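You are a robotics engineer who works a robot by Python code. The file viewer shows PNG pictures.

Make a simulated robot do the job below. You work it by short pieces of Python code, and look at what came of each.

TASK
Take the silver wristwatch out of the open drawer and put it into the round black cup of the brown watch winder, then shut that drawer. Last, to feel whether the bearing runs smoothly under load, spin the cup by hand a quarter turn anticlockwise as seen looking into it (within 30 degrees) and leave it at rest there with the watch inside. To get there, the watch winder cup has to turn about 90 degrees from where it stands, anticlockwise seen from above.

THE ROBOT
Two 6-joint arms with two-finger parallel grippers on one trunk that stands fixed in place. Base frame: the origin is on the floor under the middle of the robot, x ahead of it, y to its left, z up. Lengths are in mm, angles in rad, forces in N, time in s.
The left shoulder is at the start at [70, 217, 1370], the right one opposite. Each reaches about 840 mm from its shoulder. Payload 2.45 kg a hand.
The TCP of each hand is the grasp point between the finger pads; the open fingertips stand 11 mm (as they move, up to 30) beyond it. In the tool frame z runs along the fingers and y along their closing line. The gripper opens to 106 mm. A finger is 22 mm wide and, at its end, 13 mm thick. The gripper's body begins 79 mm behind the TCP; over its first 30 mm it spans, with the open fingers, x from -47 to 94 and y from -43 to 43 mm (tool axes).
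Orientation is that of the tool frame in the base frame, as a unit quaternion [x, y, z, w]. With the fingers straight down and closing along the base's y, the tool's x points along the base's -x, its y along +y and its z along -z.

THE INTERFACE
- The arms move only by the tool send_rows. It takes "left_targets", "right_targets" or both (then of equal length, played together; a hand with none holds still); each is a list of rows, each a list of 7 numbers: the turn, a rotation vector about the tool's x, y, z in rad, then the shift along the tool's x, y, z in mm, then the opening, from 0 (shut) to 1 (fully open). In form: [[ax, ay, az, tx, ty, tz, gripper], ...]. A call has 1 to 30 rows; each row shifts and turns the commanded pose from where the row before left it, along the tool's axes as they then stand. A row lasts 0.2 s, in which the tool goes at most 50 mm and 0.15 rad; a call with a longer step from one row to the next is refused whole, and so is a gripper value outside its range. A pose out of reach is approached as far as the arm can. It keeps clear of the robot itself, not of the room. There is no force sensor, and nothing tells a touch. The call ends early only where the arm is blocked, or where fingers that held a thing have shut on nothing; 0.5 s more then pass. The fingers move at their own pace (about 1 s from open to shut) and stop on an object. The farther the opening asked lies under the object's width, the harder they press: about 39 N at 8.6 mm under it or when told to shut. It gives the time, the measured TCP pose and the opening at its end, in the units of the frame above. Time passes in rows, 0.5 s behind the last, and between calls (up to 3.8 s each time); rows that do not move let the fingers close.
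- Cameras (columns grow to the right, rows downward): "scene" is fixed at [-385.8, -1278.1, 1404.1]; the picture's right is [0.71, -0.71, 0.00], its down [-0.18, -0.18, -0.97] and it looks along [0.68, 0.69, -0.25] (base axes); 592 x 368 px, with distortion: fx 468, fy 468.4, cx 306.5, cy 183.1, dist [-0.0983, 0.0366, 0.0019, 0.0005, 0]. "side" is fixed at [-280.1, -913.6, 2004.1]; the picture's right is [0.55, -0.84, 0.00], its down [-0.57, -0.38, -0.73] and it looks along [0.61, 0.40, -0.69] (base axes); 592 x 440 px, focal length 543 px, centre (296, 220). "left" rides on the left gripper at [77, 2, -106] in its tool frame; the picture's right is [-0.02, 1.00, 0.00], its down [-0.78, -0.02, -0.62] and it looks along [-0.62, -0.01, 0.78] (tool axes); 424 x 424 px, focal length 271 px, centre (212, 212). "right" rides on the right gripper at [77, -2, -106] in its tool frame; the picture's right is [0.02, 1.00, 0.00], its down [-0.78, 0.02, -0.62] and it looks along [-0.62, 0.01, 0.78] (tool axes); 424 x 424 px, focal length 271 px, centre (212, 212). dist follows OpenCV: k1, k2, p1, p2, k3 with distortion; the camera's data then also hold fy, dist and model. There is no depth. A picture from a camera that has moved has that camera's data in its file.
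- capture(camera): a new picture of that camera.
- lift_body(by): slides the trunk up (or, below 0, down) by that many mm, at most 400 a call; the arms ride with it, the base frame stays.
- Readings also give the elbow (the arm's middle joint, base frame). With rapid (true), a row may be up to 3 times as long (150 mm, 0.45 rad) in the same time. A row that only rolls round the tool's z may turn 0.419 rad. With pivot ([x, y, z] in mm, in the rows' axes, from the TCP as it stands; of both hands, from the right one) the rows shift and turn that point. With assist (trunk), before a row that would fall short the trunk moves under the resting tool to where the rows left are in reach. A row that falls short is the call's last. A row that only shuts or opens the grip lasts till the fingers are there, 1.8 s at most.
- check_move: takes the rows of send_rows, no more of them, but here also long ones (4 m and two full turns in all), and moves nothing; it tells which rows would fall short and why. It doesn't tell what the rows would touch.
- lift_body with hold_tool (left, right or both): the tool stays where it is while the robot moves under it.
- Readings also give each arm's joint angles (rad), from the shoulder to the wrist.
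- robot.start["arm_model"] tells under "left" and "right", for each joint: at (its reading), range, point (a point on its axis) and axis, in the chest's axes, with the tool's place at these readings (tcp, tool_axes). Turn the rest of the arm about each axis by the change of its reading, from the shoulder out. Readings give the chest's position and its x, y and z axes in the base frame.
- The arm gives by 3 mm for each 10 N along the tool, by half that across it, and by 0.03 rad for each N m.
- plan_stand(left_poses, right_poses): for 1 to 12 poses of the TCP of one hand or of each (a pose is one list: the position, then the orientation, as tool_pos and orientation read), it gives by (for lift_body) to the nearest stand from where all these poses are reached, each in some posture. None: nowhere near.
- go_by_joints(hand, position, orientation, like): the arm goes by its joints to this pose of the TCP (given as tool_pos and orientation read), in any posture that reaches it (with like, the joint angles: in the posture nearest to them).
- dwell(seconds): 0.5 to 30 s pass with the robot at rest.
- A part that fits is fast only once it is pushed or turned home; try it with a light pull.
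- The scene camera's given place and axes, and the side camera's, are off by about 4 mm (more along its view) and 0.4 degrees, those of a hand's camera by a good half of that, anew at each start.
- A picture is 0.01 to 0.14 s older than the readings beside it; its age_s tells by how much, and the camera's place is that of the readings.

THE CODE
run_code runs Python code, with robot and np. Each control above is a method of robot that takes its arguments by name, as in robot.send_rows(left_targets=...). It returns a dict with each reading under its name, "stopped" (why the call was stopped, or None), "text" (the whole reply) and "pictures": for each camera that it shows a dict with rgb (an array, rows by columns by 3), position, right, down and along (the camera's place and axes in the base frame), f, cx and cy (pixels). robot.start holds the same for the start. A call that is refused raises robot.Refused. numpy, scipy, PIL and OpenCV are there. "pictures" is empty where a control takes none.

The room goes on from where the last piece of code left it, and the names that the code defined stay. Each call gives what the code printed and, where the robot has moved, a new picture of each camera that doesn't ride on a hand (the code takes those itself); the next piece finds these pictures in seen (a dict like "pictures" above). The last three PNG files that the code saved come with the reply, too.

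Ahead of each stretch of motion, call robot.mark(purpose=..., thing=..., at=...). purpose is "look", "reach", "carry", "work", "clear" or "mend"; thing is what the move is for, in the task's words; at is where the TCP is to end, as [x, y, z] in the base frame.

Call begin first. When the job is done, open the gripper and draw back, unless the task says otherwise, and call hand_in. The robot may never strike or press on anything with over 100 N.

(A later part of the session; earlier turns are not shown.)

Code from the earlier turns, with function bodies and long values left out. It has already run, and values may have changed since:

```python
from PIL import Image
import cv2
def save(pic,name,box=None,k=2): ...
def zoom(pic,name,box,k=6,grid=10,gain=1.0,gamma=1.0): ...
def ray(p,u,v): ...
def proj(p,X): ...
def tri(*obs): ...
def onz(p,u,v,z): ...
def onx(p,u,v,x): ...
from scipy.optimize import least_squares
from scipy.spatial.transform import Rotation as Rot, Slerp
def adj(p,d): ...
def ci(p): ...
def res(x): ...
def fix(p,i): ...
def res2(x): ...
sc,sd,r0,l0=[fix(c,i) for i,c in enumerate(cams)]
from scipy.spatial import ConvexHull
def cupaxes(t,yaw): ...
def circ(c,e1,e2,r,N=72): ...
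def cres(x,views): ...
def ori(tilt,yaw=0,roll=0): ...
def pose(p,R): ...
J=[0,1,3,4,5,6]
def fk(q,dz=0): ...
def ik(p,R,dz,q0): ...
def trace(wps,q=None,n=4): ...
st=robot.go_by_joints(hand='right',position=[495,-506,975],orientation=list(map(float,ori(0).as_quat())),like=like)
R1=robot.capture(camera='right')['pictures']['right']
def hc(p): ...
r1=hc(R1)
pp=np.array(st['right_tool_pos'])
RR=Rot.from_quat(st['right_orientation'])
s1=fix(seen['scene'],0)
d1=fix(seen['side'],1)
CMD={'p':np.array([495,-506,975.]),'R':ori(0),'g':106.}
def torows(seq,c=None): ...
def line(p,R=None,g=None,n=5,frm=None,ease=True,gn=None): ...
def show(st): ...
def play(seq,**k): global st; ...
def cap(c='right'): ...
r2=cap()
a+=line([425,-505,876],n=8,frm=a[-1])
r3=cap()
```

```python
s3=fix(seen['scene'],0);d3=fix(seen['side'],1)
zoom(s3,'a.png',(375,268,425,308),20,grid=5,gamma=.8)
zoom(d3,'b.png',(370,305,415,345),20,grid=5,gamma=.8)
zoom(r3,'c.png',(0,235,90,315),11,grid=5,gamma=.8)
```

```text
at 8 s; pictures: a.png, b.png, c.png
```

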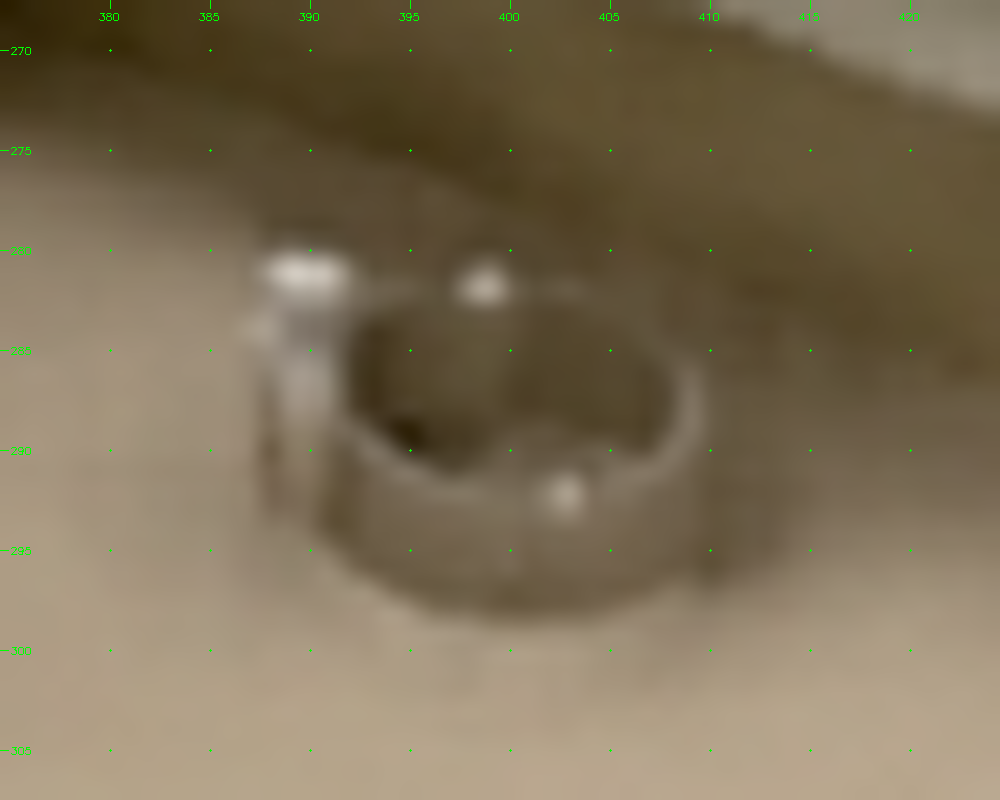

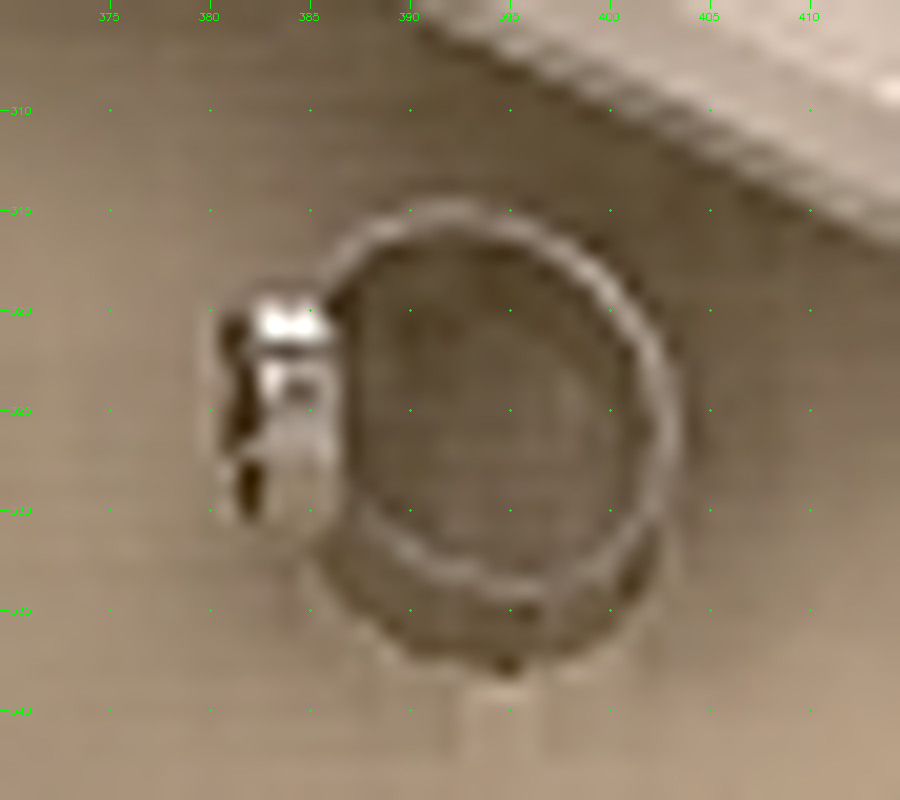

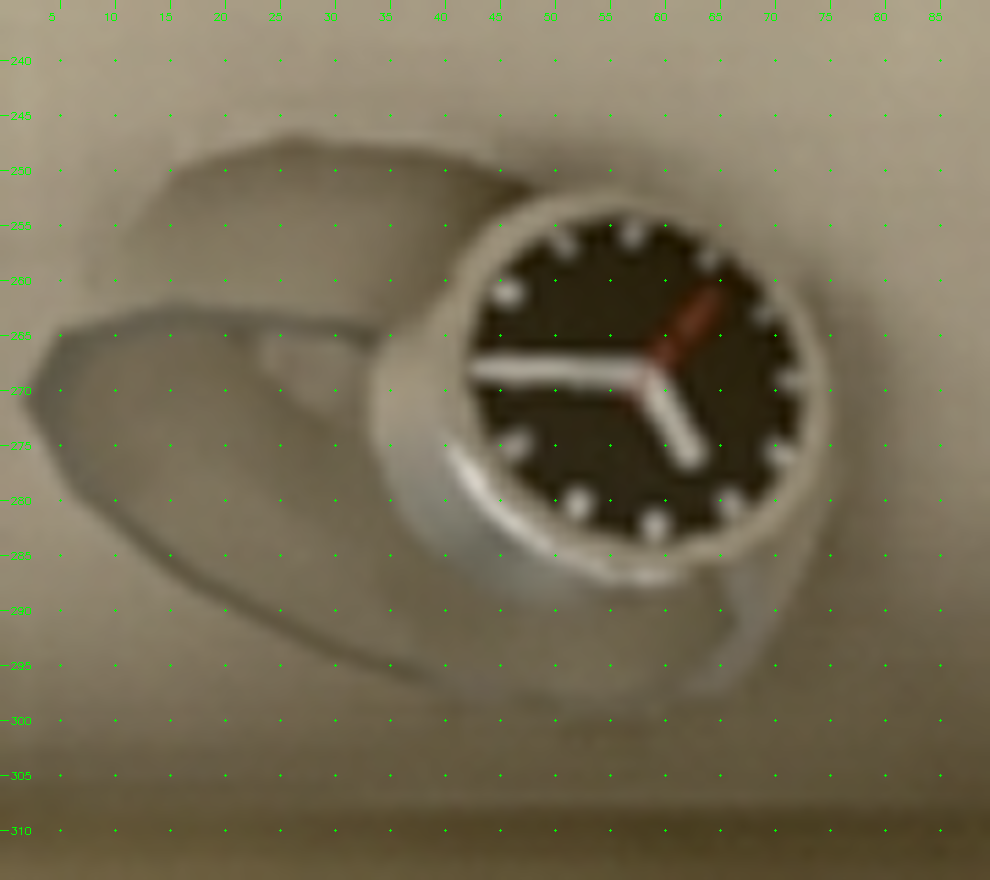

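```python
print('dial',tri((r3,57.5,268.7),(d3,381.5,325),(s3,387.8,287.5)))
top={0:(s3,[(393,289),(397,291.7),(402,292),(407,290.5),(409,287.5),(407,284),(403,282),(399,281.7),(394,282)]),
1:(d3,[(386,318.7),(389,316),(392.5,315.2),(396,316),(399,318),(402,322),(403,326),(402.3,330),(399.5,333),(396,334),(392,333),(388.5,331)]),
2:(r3,[(33,264.7),(24,263.5),(15,263),(5.5,265.8),(2.8,271),(6,278),(16,286.5),(29,293.5),(38,296.3),(55,298.7),(65,296),(68,290)])}
def ell(x,N=240):
    a=np.linspace(0,2*np.pi,N,endpoint=False)
    Rw=Rot.from_euler('z',x[3])*Rot.from_euler('y',-x[6])
    return x[:3]+Rw.apply(np.c_[x[4]*np.cos(a),x[5]*np.sin(a),0*a])
def wres(x,views):
    r=[]
    for c,s in views:
        H=ConvexHull(proj(c,ell(x))).equations
        r+=list((np.c_[s,np.ones(len(s))]@H.T).max(1))
    return np.array(r)
w=least_squares(wres,[570,-675,825,2.1,24,30,0.1],args=(list(top.values()),),x_scale=[1,1,1,.03,1,1,.03])
print(w.x.round(2),np.degrees(w.x[[3,6]]),w.fun.std())
for z in(796,800,804): print('back wall',onz(r3,40,308.5,z),onz(r3,195,311,z),onz(s3,390,275,z))
print('drawer corner',tri((s3,259,286),(d3,265,364)))
zoom(s3,'a.png',(245,270,395,368),7,grid=10)
zoom(d3,'b.png',(250,350,400,440),7,grid=10)
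```

```text
dial (array([ 556.5, -642.6,  820.8]), [1.3, 0.9, 1.3])
[ 5.7525e+02 -6.6807e+02  8.2351e+02  2.2500e+00  2.3200e+01  3.0060e+01
 -2.0000e-02] [128.71755146  -1.14381874] 0.3007002729091671
back wall [ 669.1 -713.5  796. ] [ 671.4 -520.   796. ] [ 662.2 -576.7  796. ]
back wall [ 662.3 -709.   800. ] [ 664.6 -519.7  800. ] [ 655.3 -581.3  800. ]
back wall [ 655.5 -704.5  804. ] [ 657.7 -519.5  804. ] [ 648.4 -585.9  804. ]
drawer corner (array([ 267.8, -468.6,  867.8]), [3.3, 3.3])
at 8 s; pictures: a.png, b.png
```

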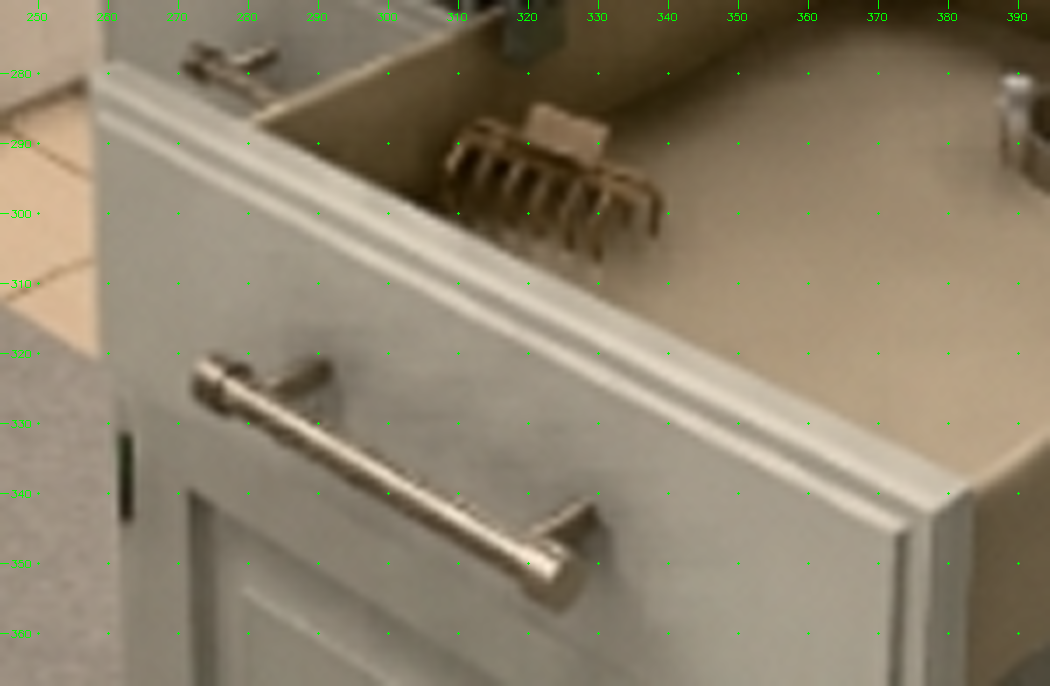

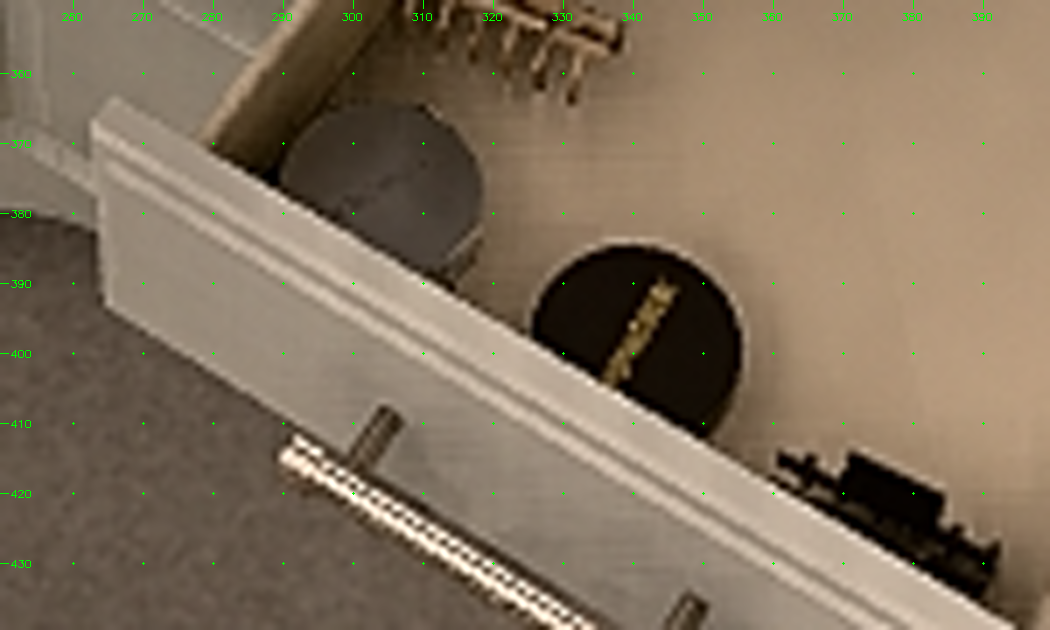

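```python
print('drawer corner',tri((s3,261.5,278.5),(d3,265.7,363.3)))
nd=np.array([np.cos(np.radians(127)),np.sin(np.radians(127)),0]);ud=np.array([nd[1],-nd[0],0])
def frame(z,y):
    z=z/np.linalg.norm(z);y=y-z*(y@z);y/=np.linalg.norm(y);return Rot.from_matrix(np.c_[np.cross(y,z),y,z])
RG_=frame(ori(37,15).as_matrix()[:,2],nd);zg=RG_.as_matrix()[:,2];print(RG_.as_matrix().round(2))
case=np.array([559.3,-646.3,820])
tip=case+5*ud+[0,0,1];G=tip-29*zg;print(G)
print('corners',(G+RG_.apply([[-47,-43,-79],[-47,43,-79],[-47,0,-79],[101,0,-117],[86,0,-98]])).round())
H=G-85*zg+[0,0,25];print(H)
qn=np.array(st['right_joint angles'])[J]
trace([(CMD['p'],ori(0),0),([430,-510,920],ori(2),0),(H,RG_,0),(H,RG_,-90),(H,RG_,-180),(G-40*zg,RG_,-180),(G,RG_,-180),(G+[-75,0,50],RG_,-180)],qn)
def spline(P,Rs,gs,n,frm=None,ease=True):
    from scipy.interpolate import PchipInterpolator
    p0,Ra,g0=frm if frm else (CMD['p'],CMD['R'],CMD['g'])
    P=np.array([p0]+list(P),float);Rs=[Ra]+list(Rs);gs=[g0]+list(gs)
    d=[max(np.linalg.norm(P[i+1]-P[i]),330*(Rs[i].inv()*Rs[i+1]).magnitude()) for i in range(len(P)-1)]
    T=np.r_[0,np.cumsum(d)];T/=T[-1];f=PchipInterpolator(T,P);sl=Slerp(T,Rot.concatenate(Rs));out=[]
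    for i in range(1,n+1):
        t=i/n;s=min(1,(0.5*t+0.5*(3*t*t-2*t**3)) if ease else t);out.append((f(s),sl(s),float(np.interp(s,T,gs))))
    return out
def steps(a):
    r=np.array(torows(a));print('rows',len(r),'max turn %.3f shift %.1f'%(np.linalg.norm(r[:,:3],axis=1).max(),np.linalg.norm(r[:,3:6],axis=1).max()))
a=line(CMD['p'],g=22,n=1)
a+=spline([[429,-506,915],[450,-560,940],H],[ori(0),Slerp([0,1],Rot.concatenate([ori(0),RG_]))(0.35),RG_],[30,30,30],11,frm=a[-1])
steps(a);print(robot.check_move(right_targets=torows(a))['text'])
```

```text
drawer corner (array([ 261.5, -480.7,  893.3]), [0.7, 0.7])
[[-0.65 -0.48  0.58]
 [-0.49  0.86  0.16]
 [-0.57 -0.18 -0.8 ]]
[ 546.43522602 -647.80799938  844.16042979]
corners [[ 552. -674.  942.]
 [ 511. -600.  926.]
 [ 531. -637.  934.]
 [ 412. -716.  880.]
 [ 433. -705.  873.]]
[ 497.02398877 -661.0477005   937.04444815]
[ 430 -510  920] 0 q [ 0.05  0.87  1.39  0.87 -1.47 -0.14] err 0/0 elb [ 108. -444. 1178.] wr [ 422. -510. 1137.]
[ 497. -661.  937.] 0 q [ 0.6   0.89  0.32  1.42 -1.07 -1.75] err 0/0 elb [ 199. -449. 1232.] wr [ 371. -695. 1110.]
[ 497. -661.  937.] -90 q [ 0.25  1.11  0.84  1.62 -1.1  -1.38] err 0/0 elb [ 131. -483. 1158.] wr [ 371. -695. 1110.]
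[ 497. -661.  937.] -180 q [ 0.14  1.33  1.01  1.79 -1.13 -1.23] err 0/0 elb [ 109. -505. 1121.] wr [ 371. -695. 1110.]
[ 523. -654.  876.] -180 q [ 0.39  1.08  0.84  1.48 -1.18 -1.32] err 0/0 elb [ 151. -478. 1070.] wr [ 397. -688. 1049.]
[ 546. -648.  844.] -180 q [ 0.58  0.94  0.64  1.31 -1.17 -1.42] err 0/0 elb [ 190. -458. 1060.] wr [ 420. -682. 1017.]
[ 471. -648.  894.] -180 q [-0.41  1.57  1.11  2.38 -0.82 -1.42] err 3/3 elb [  96. -514. 1177.] wr [ 349. -685. 1067.]
rows 12 max turn 0.111 shift 25.2
every row is in reach
at 8 s; pictures: scene, side
```

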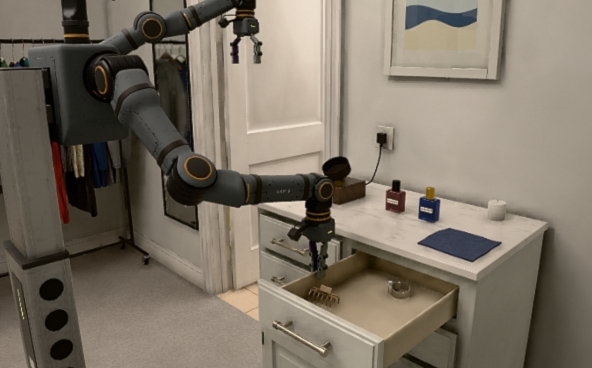

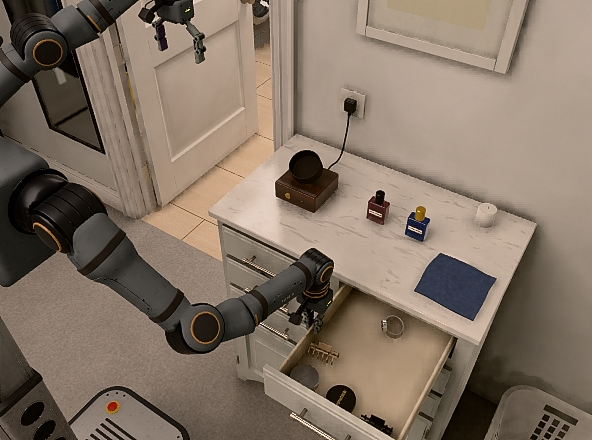

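```python
H=G-85*zg+[0,3,30]
a=line(CMD['p'],g=22,n=1)
a+=spline([[429,-506,915],[450,-560,940],H],[ori(0),Slerp([0,1],Rot.concatenate([ori(0),RG_]))(0.35),RG_],[30,30,30],10,frm=a[-1])
robot.mark(purpose='reach',thing='silver wristwatch',at=list(map(float,G.round())))
play(a)
r4=cap();zoom(r4,'a.png',(0,0,424,424),2.5,grid=20,gamma=.8);zoom(r4,'b.png',(130,110,290,230),6,grid=10,gamma=.8)
```

```text
t 12.3 stopped None pos [497.5, -658.2, 940.7] cmd [ 497. -658.  942.] rot err [-0.1 -0.1 -0. ] gap 29.9 q [0.414, 0.934, 0.0, 0.546, 1.515, -1.054, -1.623] chest [5.1, -3.8, 1368.6]
at 12 s; pictures: scene, side, a.png, b.png
```

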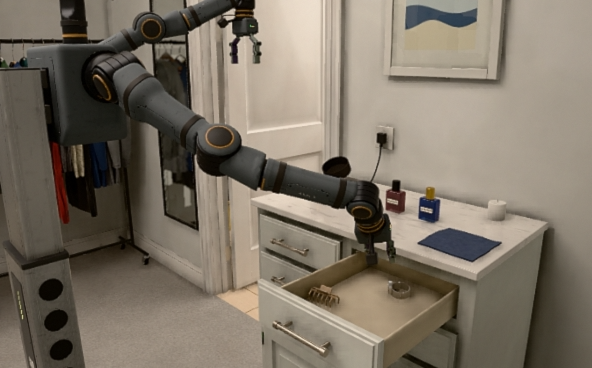

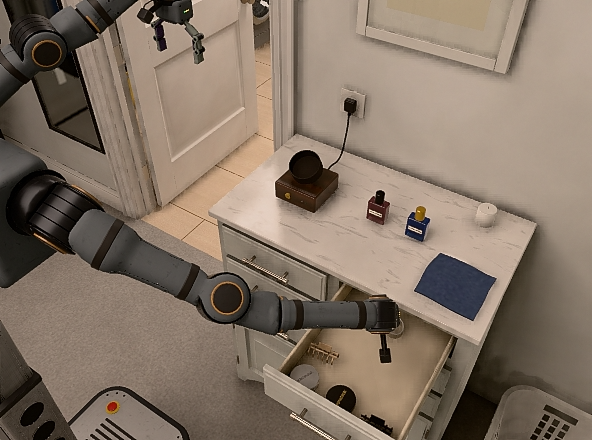

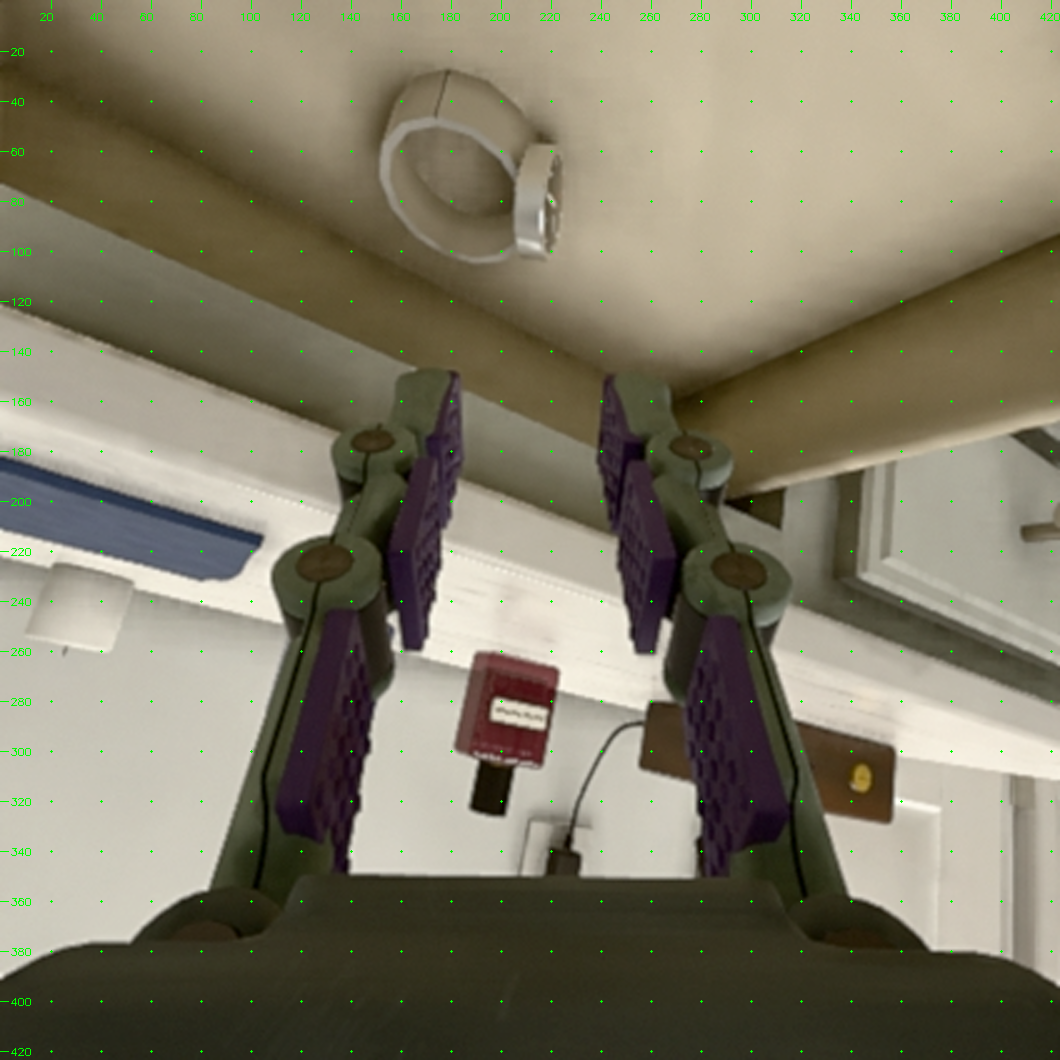

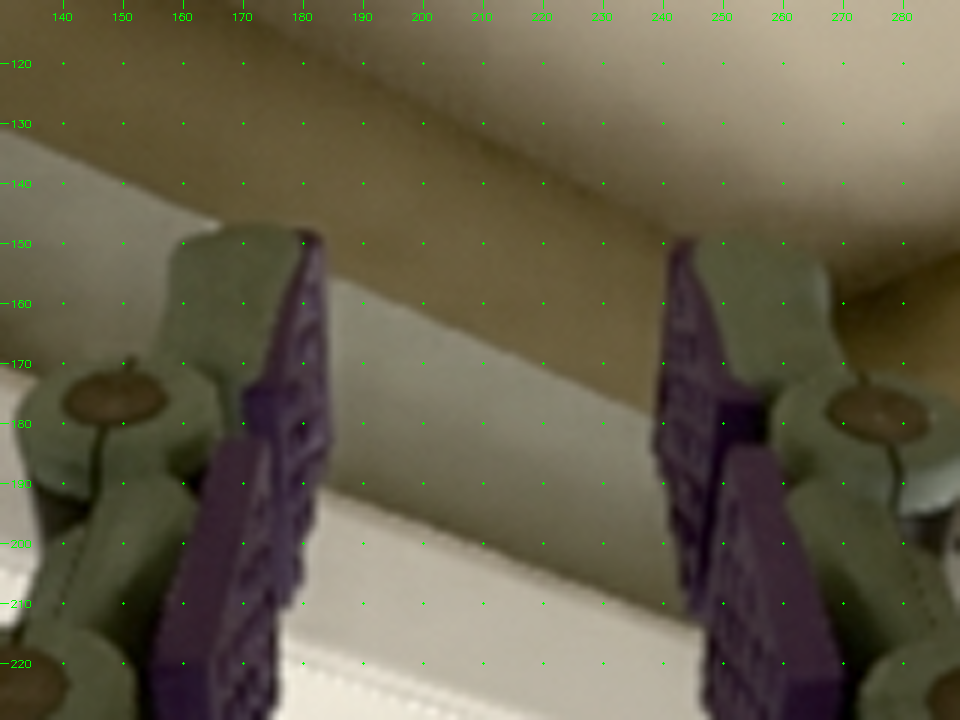

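```python
def overlay(p,curves,name,box,k,gamma=.8):
    a=np.clip(255*(np.asarray(p['rgb'])/255.)**gamma,0,255).astype(np.uint8);x0,y0,x1,y1=box
    im=cv2.resize(a[y0:y1,x0:x1],None,fx=k,fy=k,interpolation=cv2.INTER_CUBIC).copy()
    cols=[(255,0,0),(0,255,0),(0,160,255),(255,255,0),(255,0,255)]
    for i,C in enumerate(curves):
        for u,v in proj(p,C): cv2.circle(im,(int((u-x0+.5)*k),int((v-y0+.5)*k)),1,cols[i%5],-1)
    Image.fromarray(im).save(name)
ez=np.array([0,0,1.]);dial=np.array([556.5,-642.6,820.8])
overlay(r4,[ell(w.x,60),circ(dial,ud,ez,15.5,40),circ(dial-9.5*nd,ud,ez,15.5,40)],'a.png',(140,20,240,115),10)
zoom(r4,'b.png',(140,20,240,115),10,grid=5)
print('top lower edge',onx(r4,10,124.5,560),onx(r4,200,196.5,560),onx(r4,400,276,560),onx(r2,20,346.5,560),onx(r1,212,224,560))
print('top lower edge',onx(r4,10,124.5,565),onx(r4,200,196.5,565),onx(r4,400,276,565),onx(r2,20,346.5,565),onx(r1,212,224,565))
pp=np.array(st['right_tool_pos']);RR=Rot.from_quat(st['right_orientation'])
print(proj(r4,pp+RR.apply([[11,-15,30],[-11,-15,30],[11,15,30],[-11,15,30],[11,-15,5]])).round(1))
```

```text
top lower edge [ 560.  -756.1  919.1] [ 560.  -636.8  919. ] [ 560.  -361.7  923.1] [ 560.  -594.   920.8] [ 560.  -503.   918.5]
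top lower edge [ 565.  -757.3  917.3] [ 565.  -634.5  917.2] [ 565.  -351.6  921.4] [ 565.  -597.3  918.4] [ 565.  -502.8  912.9]
[[185.1 149.9]
 [186.5 184.2]
 [240.2 151.1]
 [236.9 185.1]
 [181.1 173.4]]
at 12 s; pictures: a.png, b.png
```

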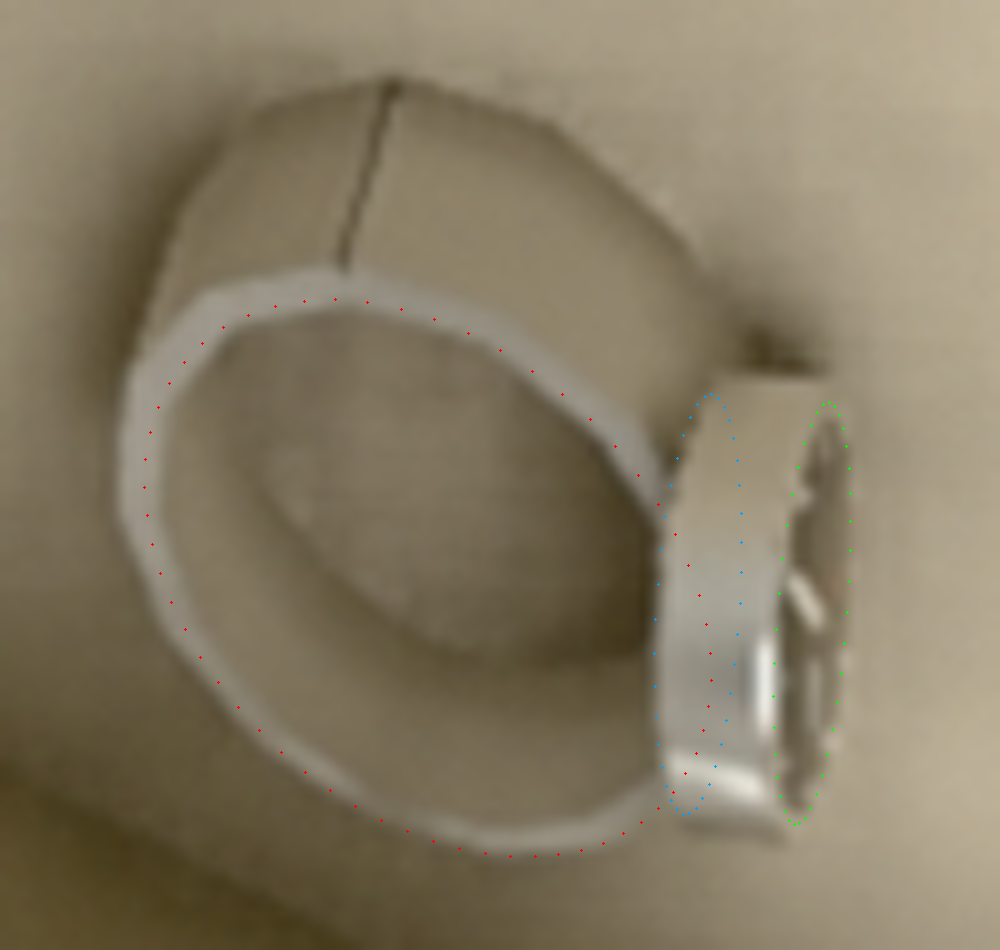

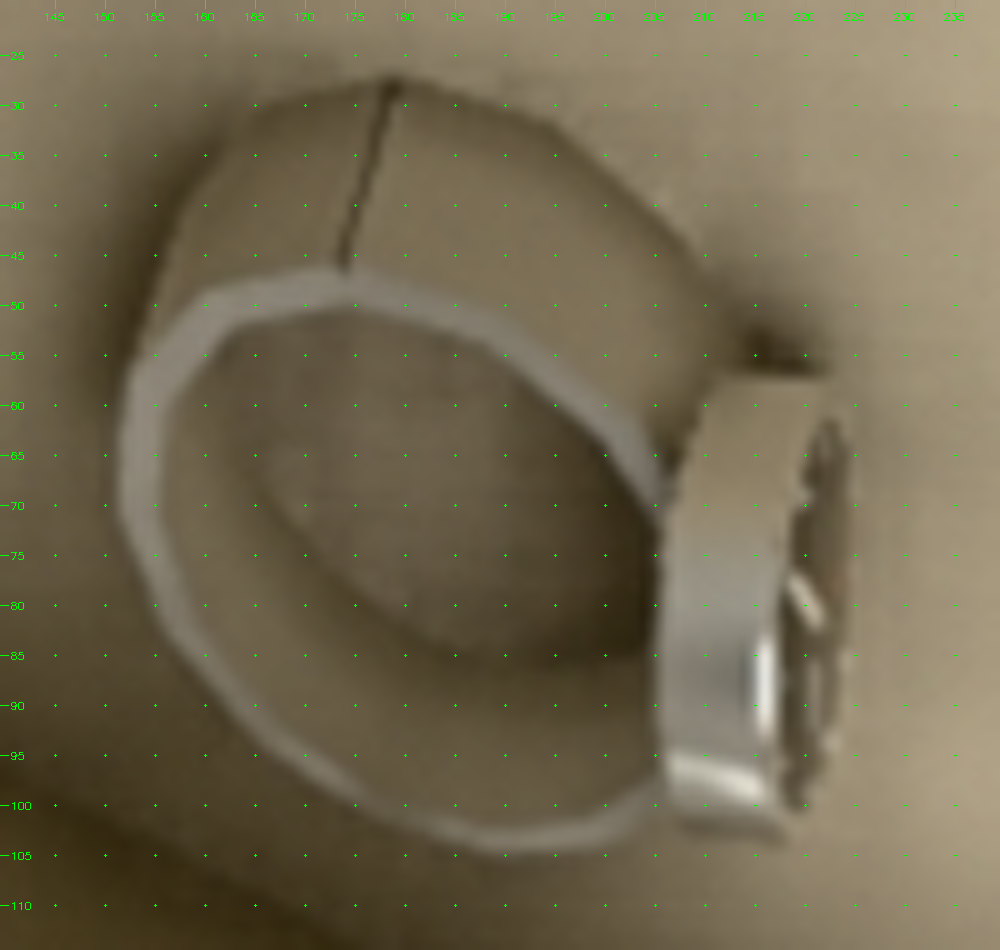

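```python
tip=case+4.5*ud+[0,0,2];G=tip-30.5*zg
robot.mark(purpose='reach',thing='silver wristwatch',at=list(map(float,G.round())))
st=robot.lift_body(by=-165,hold_tool='right');show(st)
print(st['left_tool_pos'])
```

```text
t 15.4 stopped None pos [497.8, -657.7, 943.4] cmd [ 497. -658.  942.] rot err [-0.4 -0.1 -0.2] gap 29.9 q [0.04, 1.367, 0.0, 1.052, 1.873, -1.066, -1.232] chest [3.3, -2.1, 1205.3]
[597.2, -7.1, 1238.4]
at 15 s; pictures: scene, side
```

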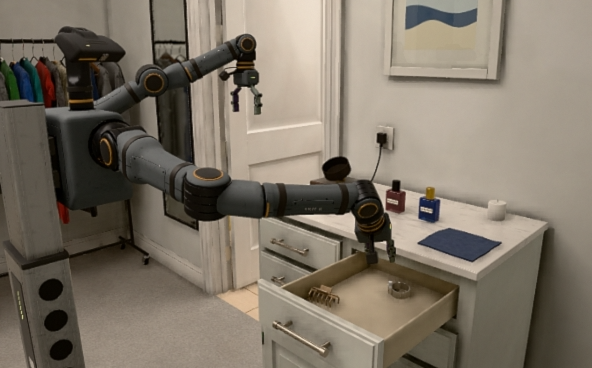

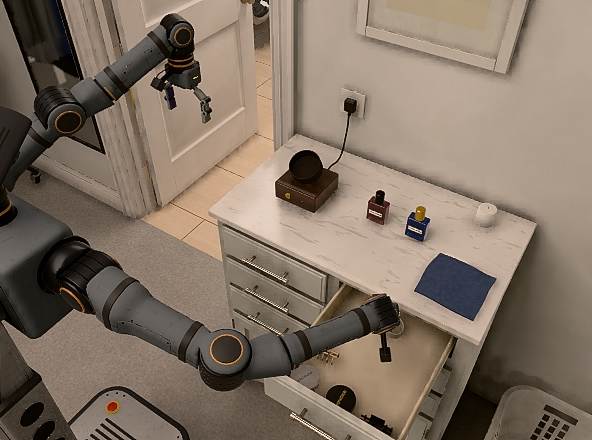

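```python
def resync(off=(0,0,0.7)):
    CMD['p']=np.array(st['right_tool_pos'])+off;CMD['R']=Rot.from_quat(st['right_orientation'])
resync()
a=spline([G-40*zg,G],[RG_,RG_],[30,30],8);steps(a)
c=robot.check_move(right_targets=torows(a))['text'];print(c)
if 'every row' in c: play(a)
r5=cap();zoom(r5,'a.png',(100,90,320,260),4.5,grid=10,gamma=.8)
s5=fix(robot.capture(camera='scene')['pictures']['scene'],0);zoom(s5,'b.png',(345,200,445,310),9,grid=10,gamma=.7)
```

```text
rows 8 max turn 0.002 shift 16.9
every row is in reach
t 17.6 stopped None pos [545.6, -647.7, 842.4] cmd [ 545.2 -648.3  846.4] rot err [0.1 0.  0.3] gap 29.9 q [0.539, 0.942, 0.0, 0.649, 1.347, -1.141, -1.428] chest [3.1, -2.0, 1205.2]
at 18 s; pictures: scene, side, a.png, b.png
```

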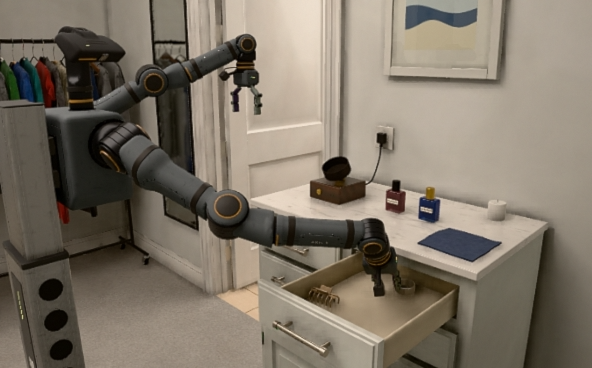

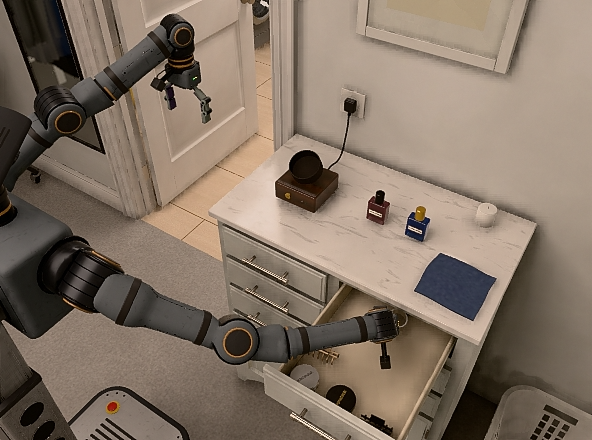

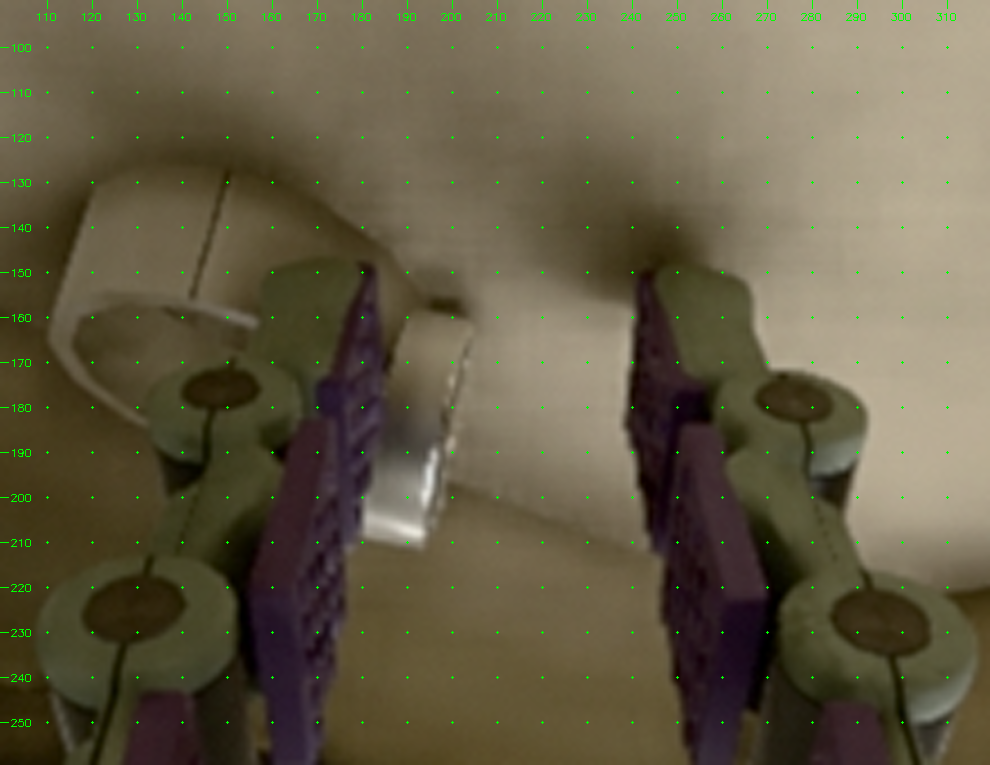

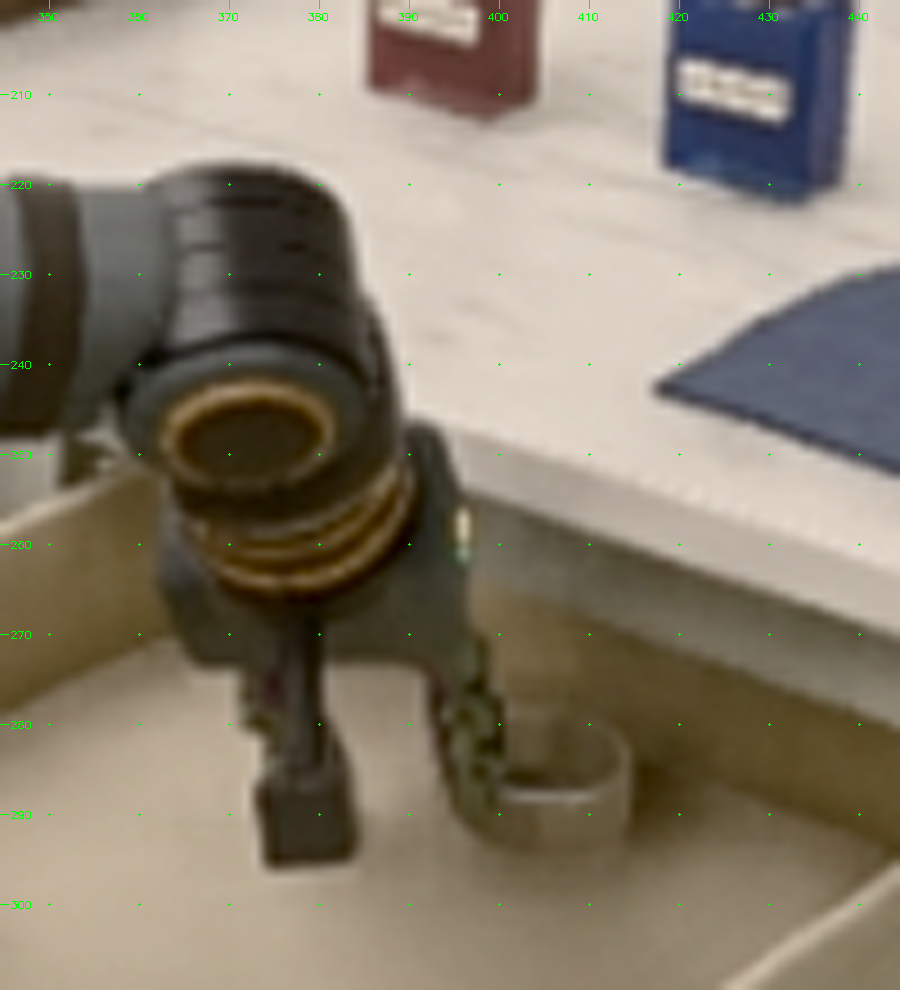

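```python
d5=fix(seen['side'],1)
zoom(r5,'a.png',(100,115,220,220),8,grid=5,gamma=.7)
zoom(s5,'b.png',(385,268,425,303),22,grid=5,gamma=.7,gain=1.5)
zoom(d5,'c.png',(380,300,420,335),22,grid=5,gamma=.7)
```

```text
at 18 s; pictures: a.png, b.png, c.png
```

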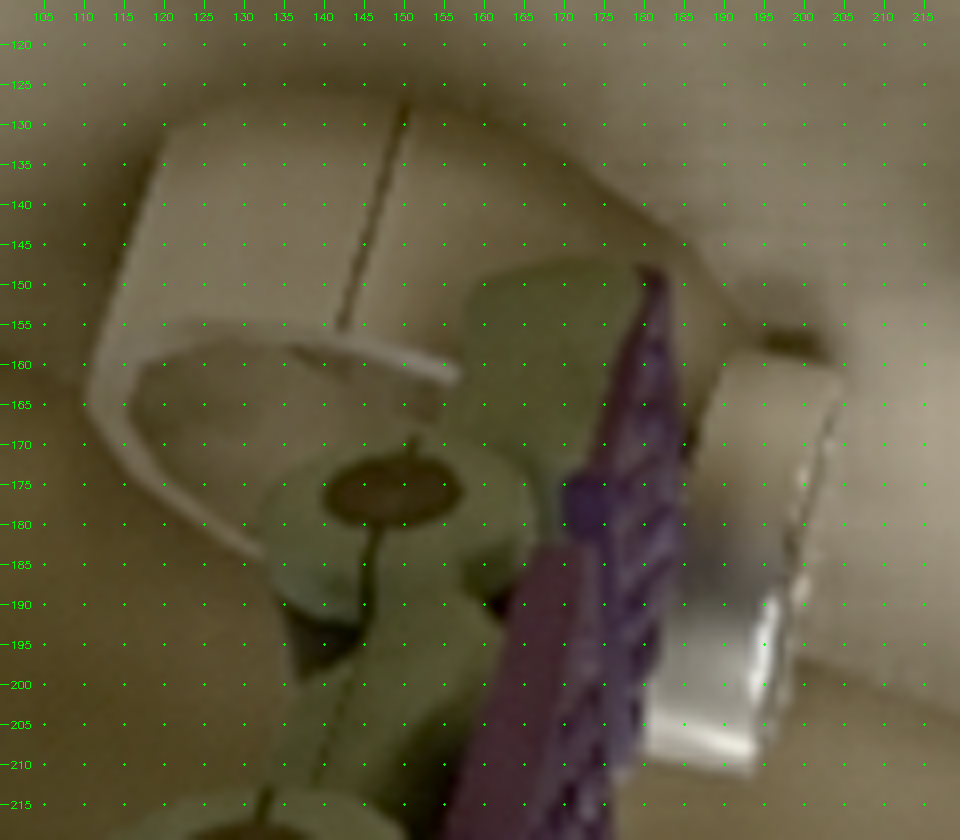

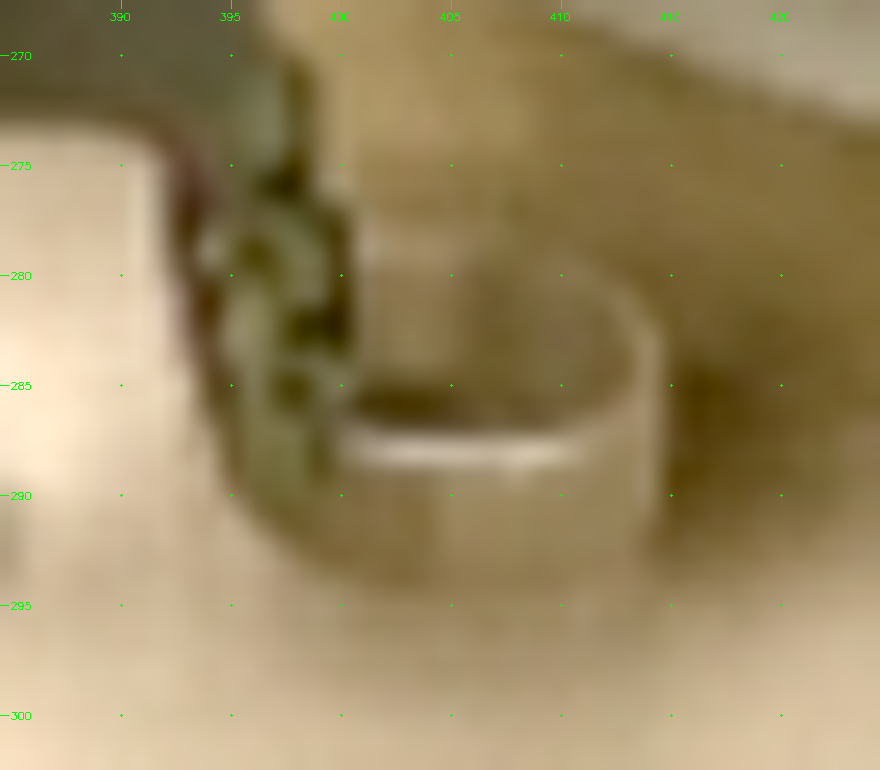

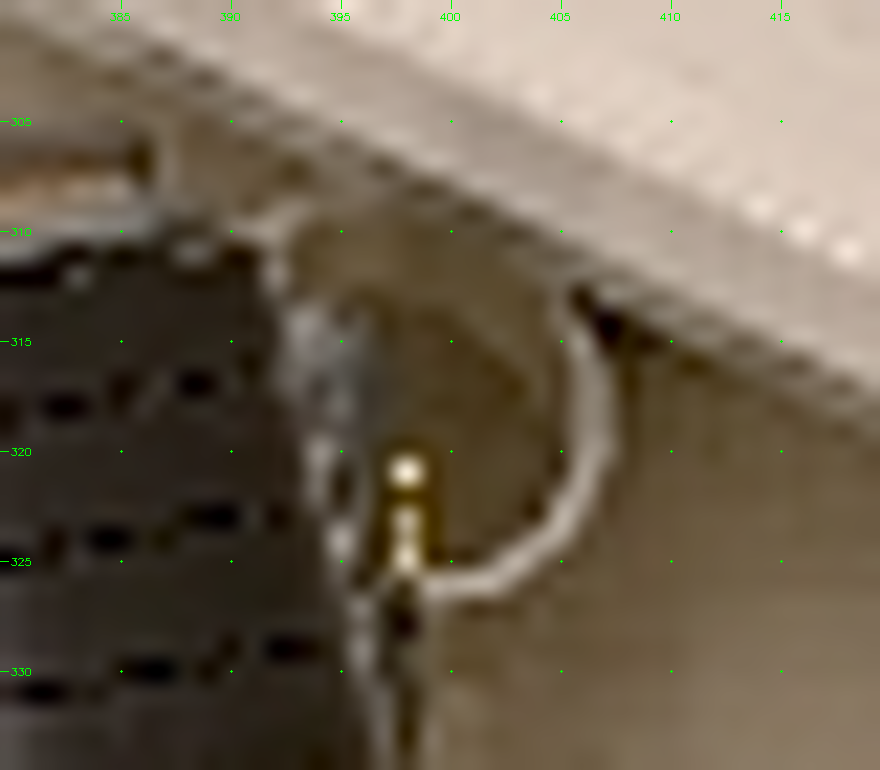

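```python
# watch frame: origin ring top centre, x toward dial, z ring axis. shape: a,b,bandwidth,case r,dial x,case back x
def wmodel(pos,yaw,pitch,sh,N=120):
    a,b,bw,cr,dx,bx=sh;Rw=Rot.from_euler('z',yaw)*Rot.from_euler('y',-pitch);t=np.linspace(0,2*np.pi,N,endpoint=False)
    ring=np.c_[a*np.cos(t),b*np.sin(t),0*t]
    out=np.c_[(a+1.2)*np.cos(t),(b+1.2)*np.sin(t),0*t-bw]
    df=np.c_[0*t+dx,cr*np.cos(t),cr*np.sin(t)-bw/2];db=df-[dx-bx,0,0]
    return [pos+Rw.apply(c) for c in(ring,out,df,db)]
def hull(c,P,s):
    Hh=ConvexHull(proj(c,P)).equations;return list((np.c_[s,np.ones(len(s))]@Hh.T).max(1))
old=[(c,[0],s) for c,s in top.values()]+[(r4,[0],[(203,64),(189,53),(174,48.6),(162,50.5),(154.5,58),(153.7,71),(158,83),(168,95),(178,101),(190,103.6),(200,102)]),
(r4,[1],[(166,30),(179,27.3),(194.5,32),(208,44)]),(r3,[1],[(15.5,250.5),(26,247),(40,248.7)]),
(r4,[2,3],[(212,57),(222,57),(224.7,68),(224,88),(219,103),(208,102.3),(205,88),(205.7,72)]),
(r3,[2],[(41,262),(46,254),(55,251.5),(65,254.5),(72,261),(75,271),(71,281),(62,286),(50,284),(41,275)]),
(r3,[3],[(33,270),(35,280),(42,287)])]
new=[(r5,[0],[(156,161),(142,156.3),(125,156),(116,158.5),(113,165),(118,174),(131,183)]),(r5,[1],[(121,130),(130,126.5),(150,127.3),(165,132),(184,144.5)]),
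(r5,[2,3],[(191,158.7),(204.5,160.5),(202,178),(198,200),(193.5,211),(181,209),(186,171)]),
(s5,[0],[(402,288),(408,288.3),(413,286),(414,283),(410,279.5)]),(d5,[0],[(400,326.2),(404,324.5),(406.7,319),(406,314.5)])]
def f(x):
    r=[]
    for obs,M in((old,wmodel(x[:3],x[3],x[4],x[5:11])),(new,wmodel(np.r_[x[11:13],x[2]],x[13],x[4],x[5:11]))):
        for c,ids,s in obs: r+=hull(c,np.vstack([M[i] for i in ids]),s)
    return np.array(r)
W=least_squares(f,[575,-668,823.5,2.22,0.05,23,30,18,16.7,31.5,22,597,-660,2.2],x_scale=[1,1,1,.03,.03,1,1,1,1,1,1,1,1,.03])
x=W.x;print(x.round(2),np.degrees(x[[3,4,13]]),W.fun.std())
Mn=wmodel(np.r_[x[11:13],x[2]],x[13],x[4],x[5:11],60)
print('case',(Mn[2].mean(0)+Mn[3].mean(0))/2,'minz',[m[:,2].min().round(1) for m in Mn],'ring x',Mn[0][:,0].min(),Mn[0][:,0].max())
overlay(r5,Mn,'a.png',(100,115,220,220),8,.7)
pp=np.array(st['right_tool_pos']);RR=Rot.from_quat(st['right_orientation'])
print((pp+RR.apply([[11,-15,30.5],[-11,-15,30.5],[11,-28,30.5],[-11,-28,30.5],[11,15,30.5],[11,28,30.5]])).round(1))
```

```text
[ 5.7264e+02 -6.6840e+02  8.2538e+02  2.1000e+00  1.1000e-01  2.6030e+01
  3.0140e+01  1.7020e+01  1.7190e+01  2.9360e+01  1.9230e+01  5.9516e+02
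 -6.6605e+02  1.8100e+00] [120.14572392   6.14787468 103.84858799] 1.2531465203513794
case [ 589.16345388 -641.71494581  819.52100669] minz [np.float64(822.6), np.float64(805.5), np.float64(803.0), np.float64(801.9)] ring x 565.254615710351 625.0715985213309
[[ 563.3 -661.3  814.5]
 [ 577.8 -650.5  827.1]
 [ 569.5 -672.4  816.9]
 [ 584.  -661.6  829.5]
 [ 548.9 -635.5  809. ]
 [ 542.7 -624.4  806.6]]
at 18 s; pictures: a.png
```

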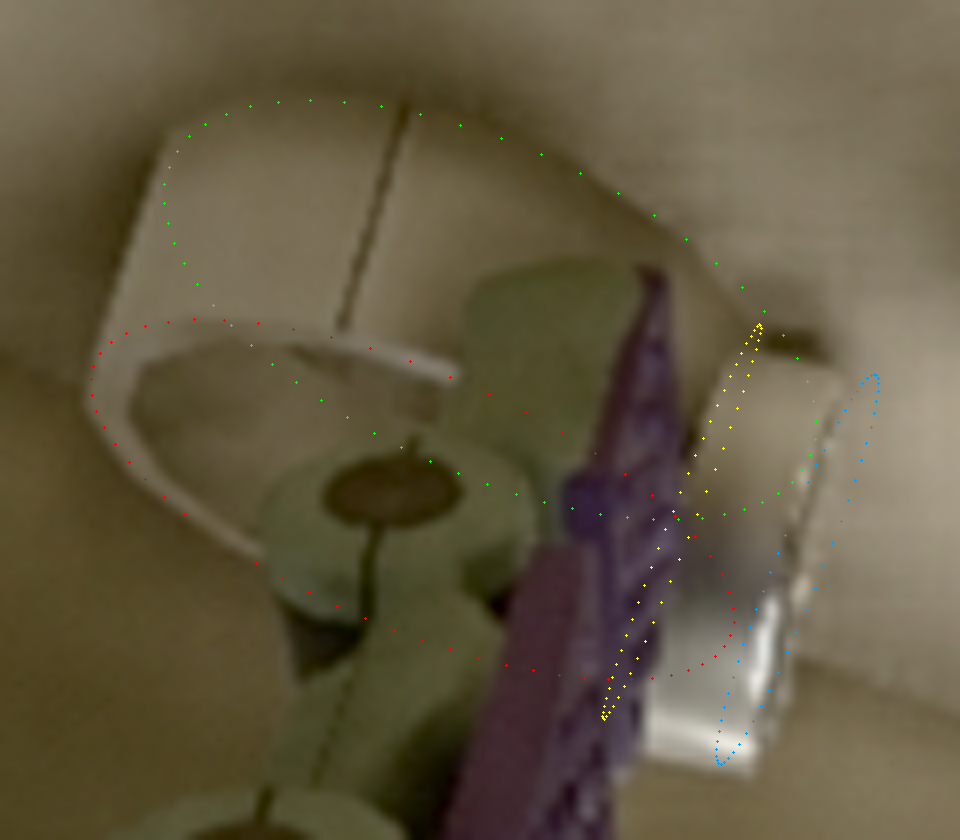

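```python
def wmodel(pos,Rw,sh,N=120):
    a,b,bw,cr,dx,bx,cz=sh;t=np.linspace(0,2*np.pi,N,endpoint=False)
    ring=np.c_[a*np.cos(t),b*np.sin(t),0*t]
    out=np.c_[(a+1.2)*np.cos(t),(b+1.2)*np.sin(t),0*t-bw]
    df=np.c_[0*t+dx,cr*np.cos(t),cr*np.sin(t)+cz];db=df-[dx-bx,0,0]
    seam=np.array([[0,b+1.2,0],[0,b+1.2,-bw]])
    return [pos+Rw.apply(c) for c in(ring,out,df,db,seam)]
def f(x):
    r=[];Mo=wmodel(x[:3],Rot.from_euler('ZY',x[3:5]),x[5:12]);Mn=wmodel(x[12:15],Rot.from_euler('ZYX',x[15:18]),x[5:12])
    for obs,M in((old,Mo),(new,Mn)):
        for c,ids,s in obs: r+=hull(c,np.vstack([M[i] for i in ids]),s)
    r+=list((proj(r4,Mo[4])-[[173.8,46.8],[178.8,27.3]]).ravel())+list((proj(r5,Mn[4])-[[142,155.7],[150.2,127.3]]).ravel())
    return np.array(r)
W=least_squares(f,[575,-668,823.5,2.22,0.0,23,30,18,16.7,31.5,22,-3,597,-664,823.5,2.0,0,0],x_scale=[1,1,1,.03,.03]+[1]*10+[.03]*3)
x=W.x;print(x.round(2),np.degrees(x[[3,4,15,16,17]]),W.fun.std());SH=x[5:12]
Mn=wmodel(x[12:15],Rot.from_euler('ZYX',x[15:18]),SH,60)
print('case',(Mn[2].mean(0)+Mn[3].mean(0))/2,'minz',[m[:,2].min().round(1) for m in Mn],'ring x',Mn[0][:,0].min(),Mn[0][:,0].max())
overlay(r5,Mn,'a.png',(100,115,220,220),8,.7)
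```

```text
[ 5.7576e+02 -6.6884e+02  8.2262e+02  2.2000e+00  1.0000e-02  2.3800e+01
  3.0170e+01  1.8310e+01  1.6900e+01  3.2590e+01  2.3430e+01 -8.4000e-01
  6.0237e+02 -6.6562e+02  8.2150e+02  2.0300e+00  1.0000e-02  1.0000e-02] [126.22594465   0.53403973 116.25454717   0.53101798   0.56017376] 0.5124087370636825
case [ 589.9766511  -640.51484393  820.40108064] minz [np.float64(821.1), np.float64(802.8), np.float64(803.5), np.float64(803.5), np.float64(803.5)] ring x 573.3717724619547 631.3685451529044
at 18 s; pictures: a.png
```

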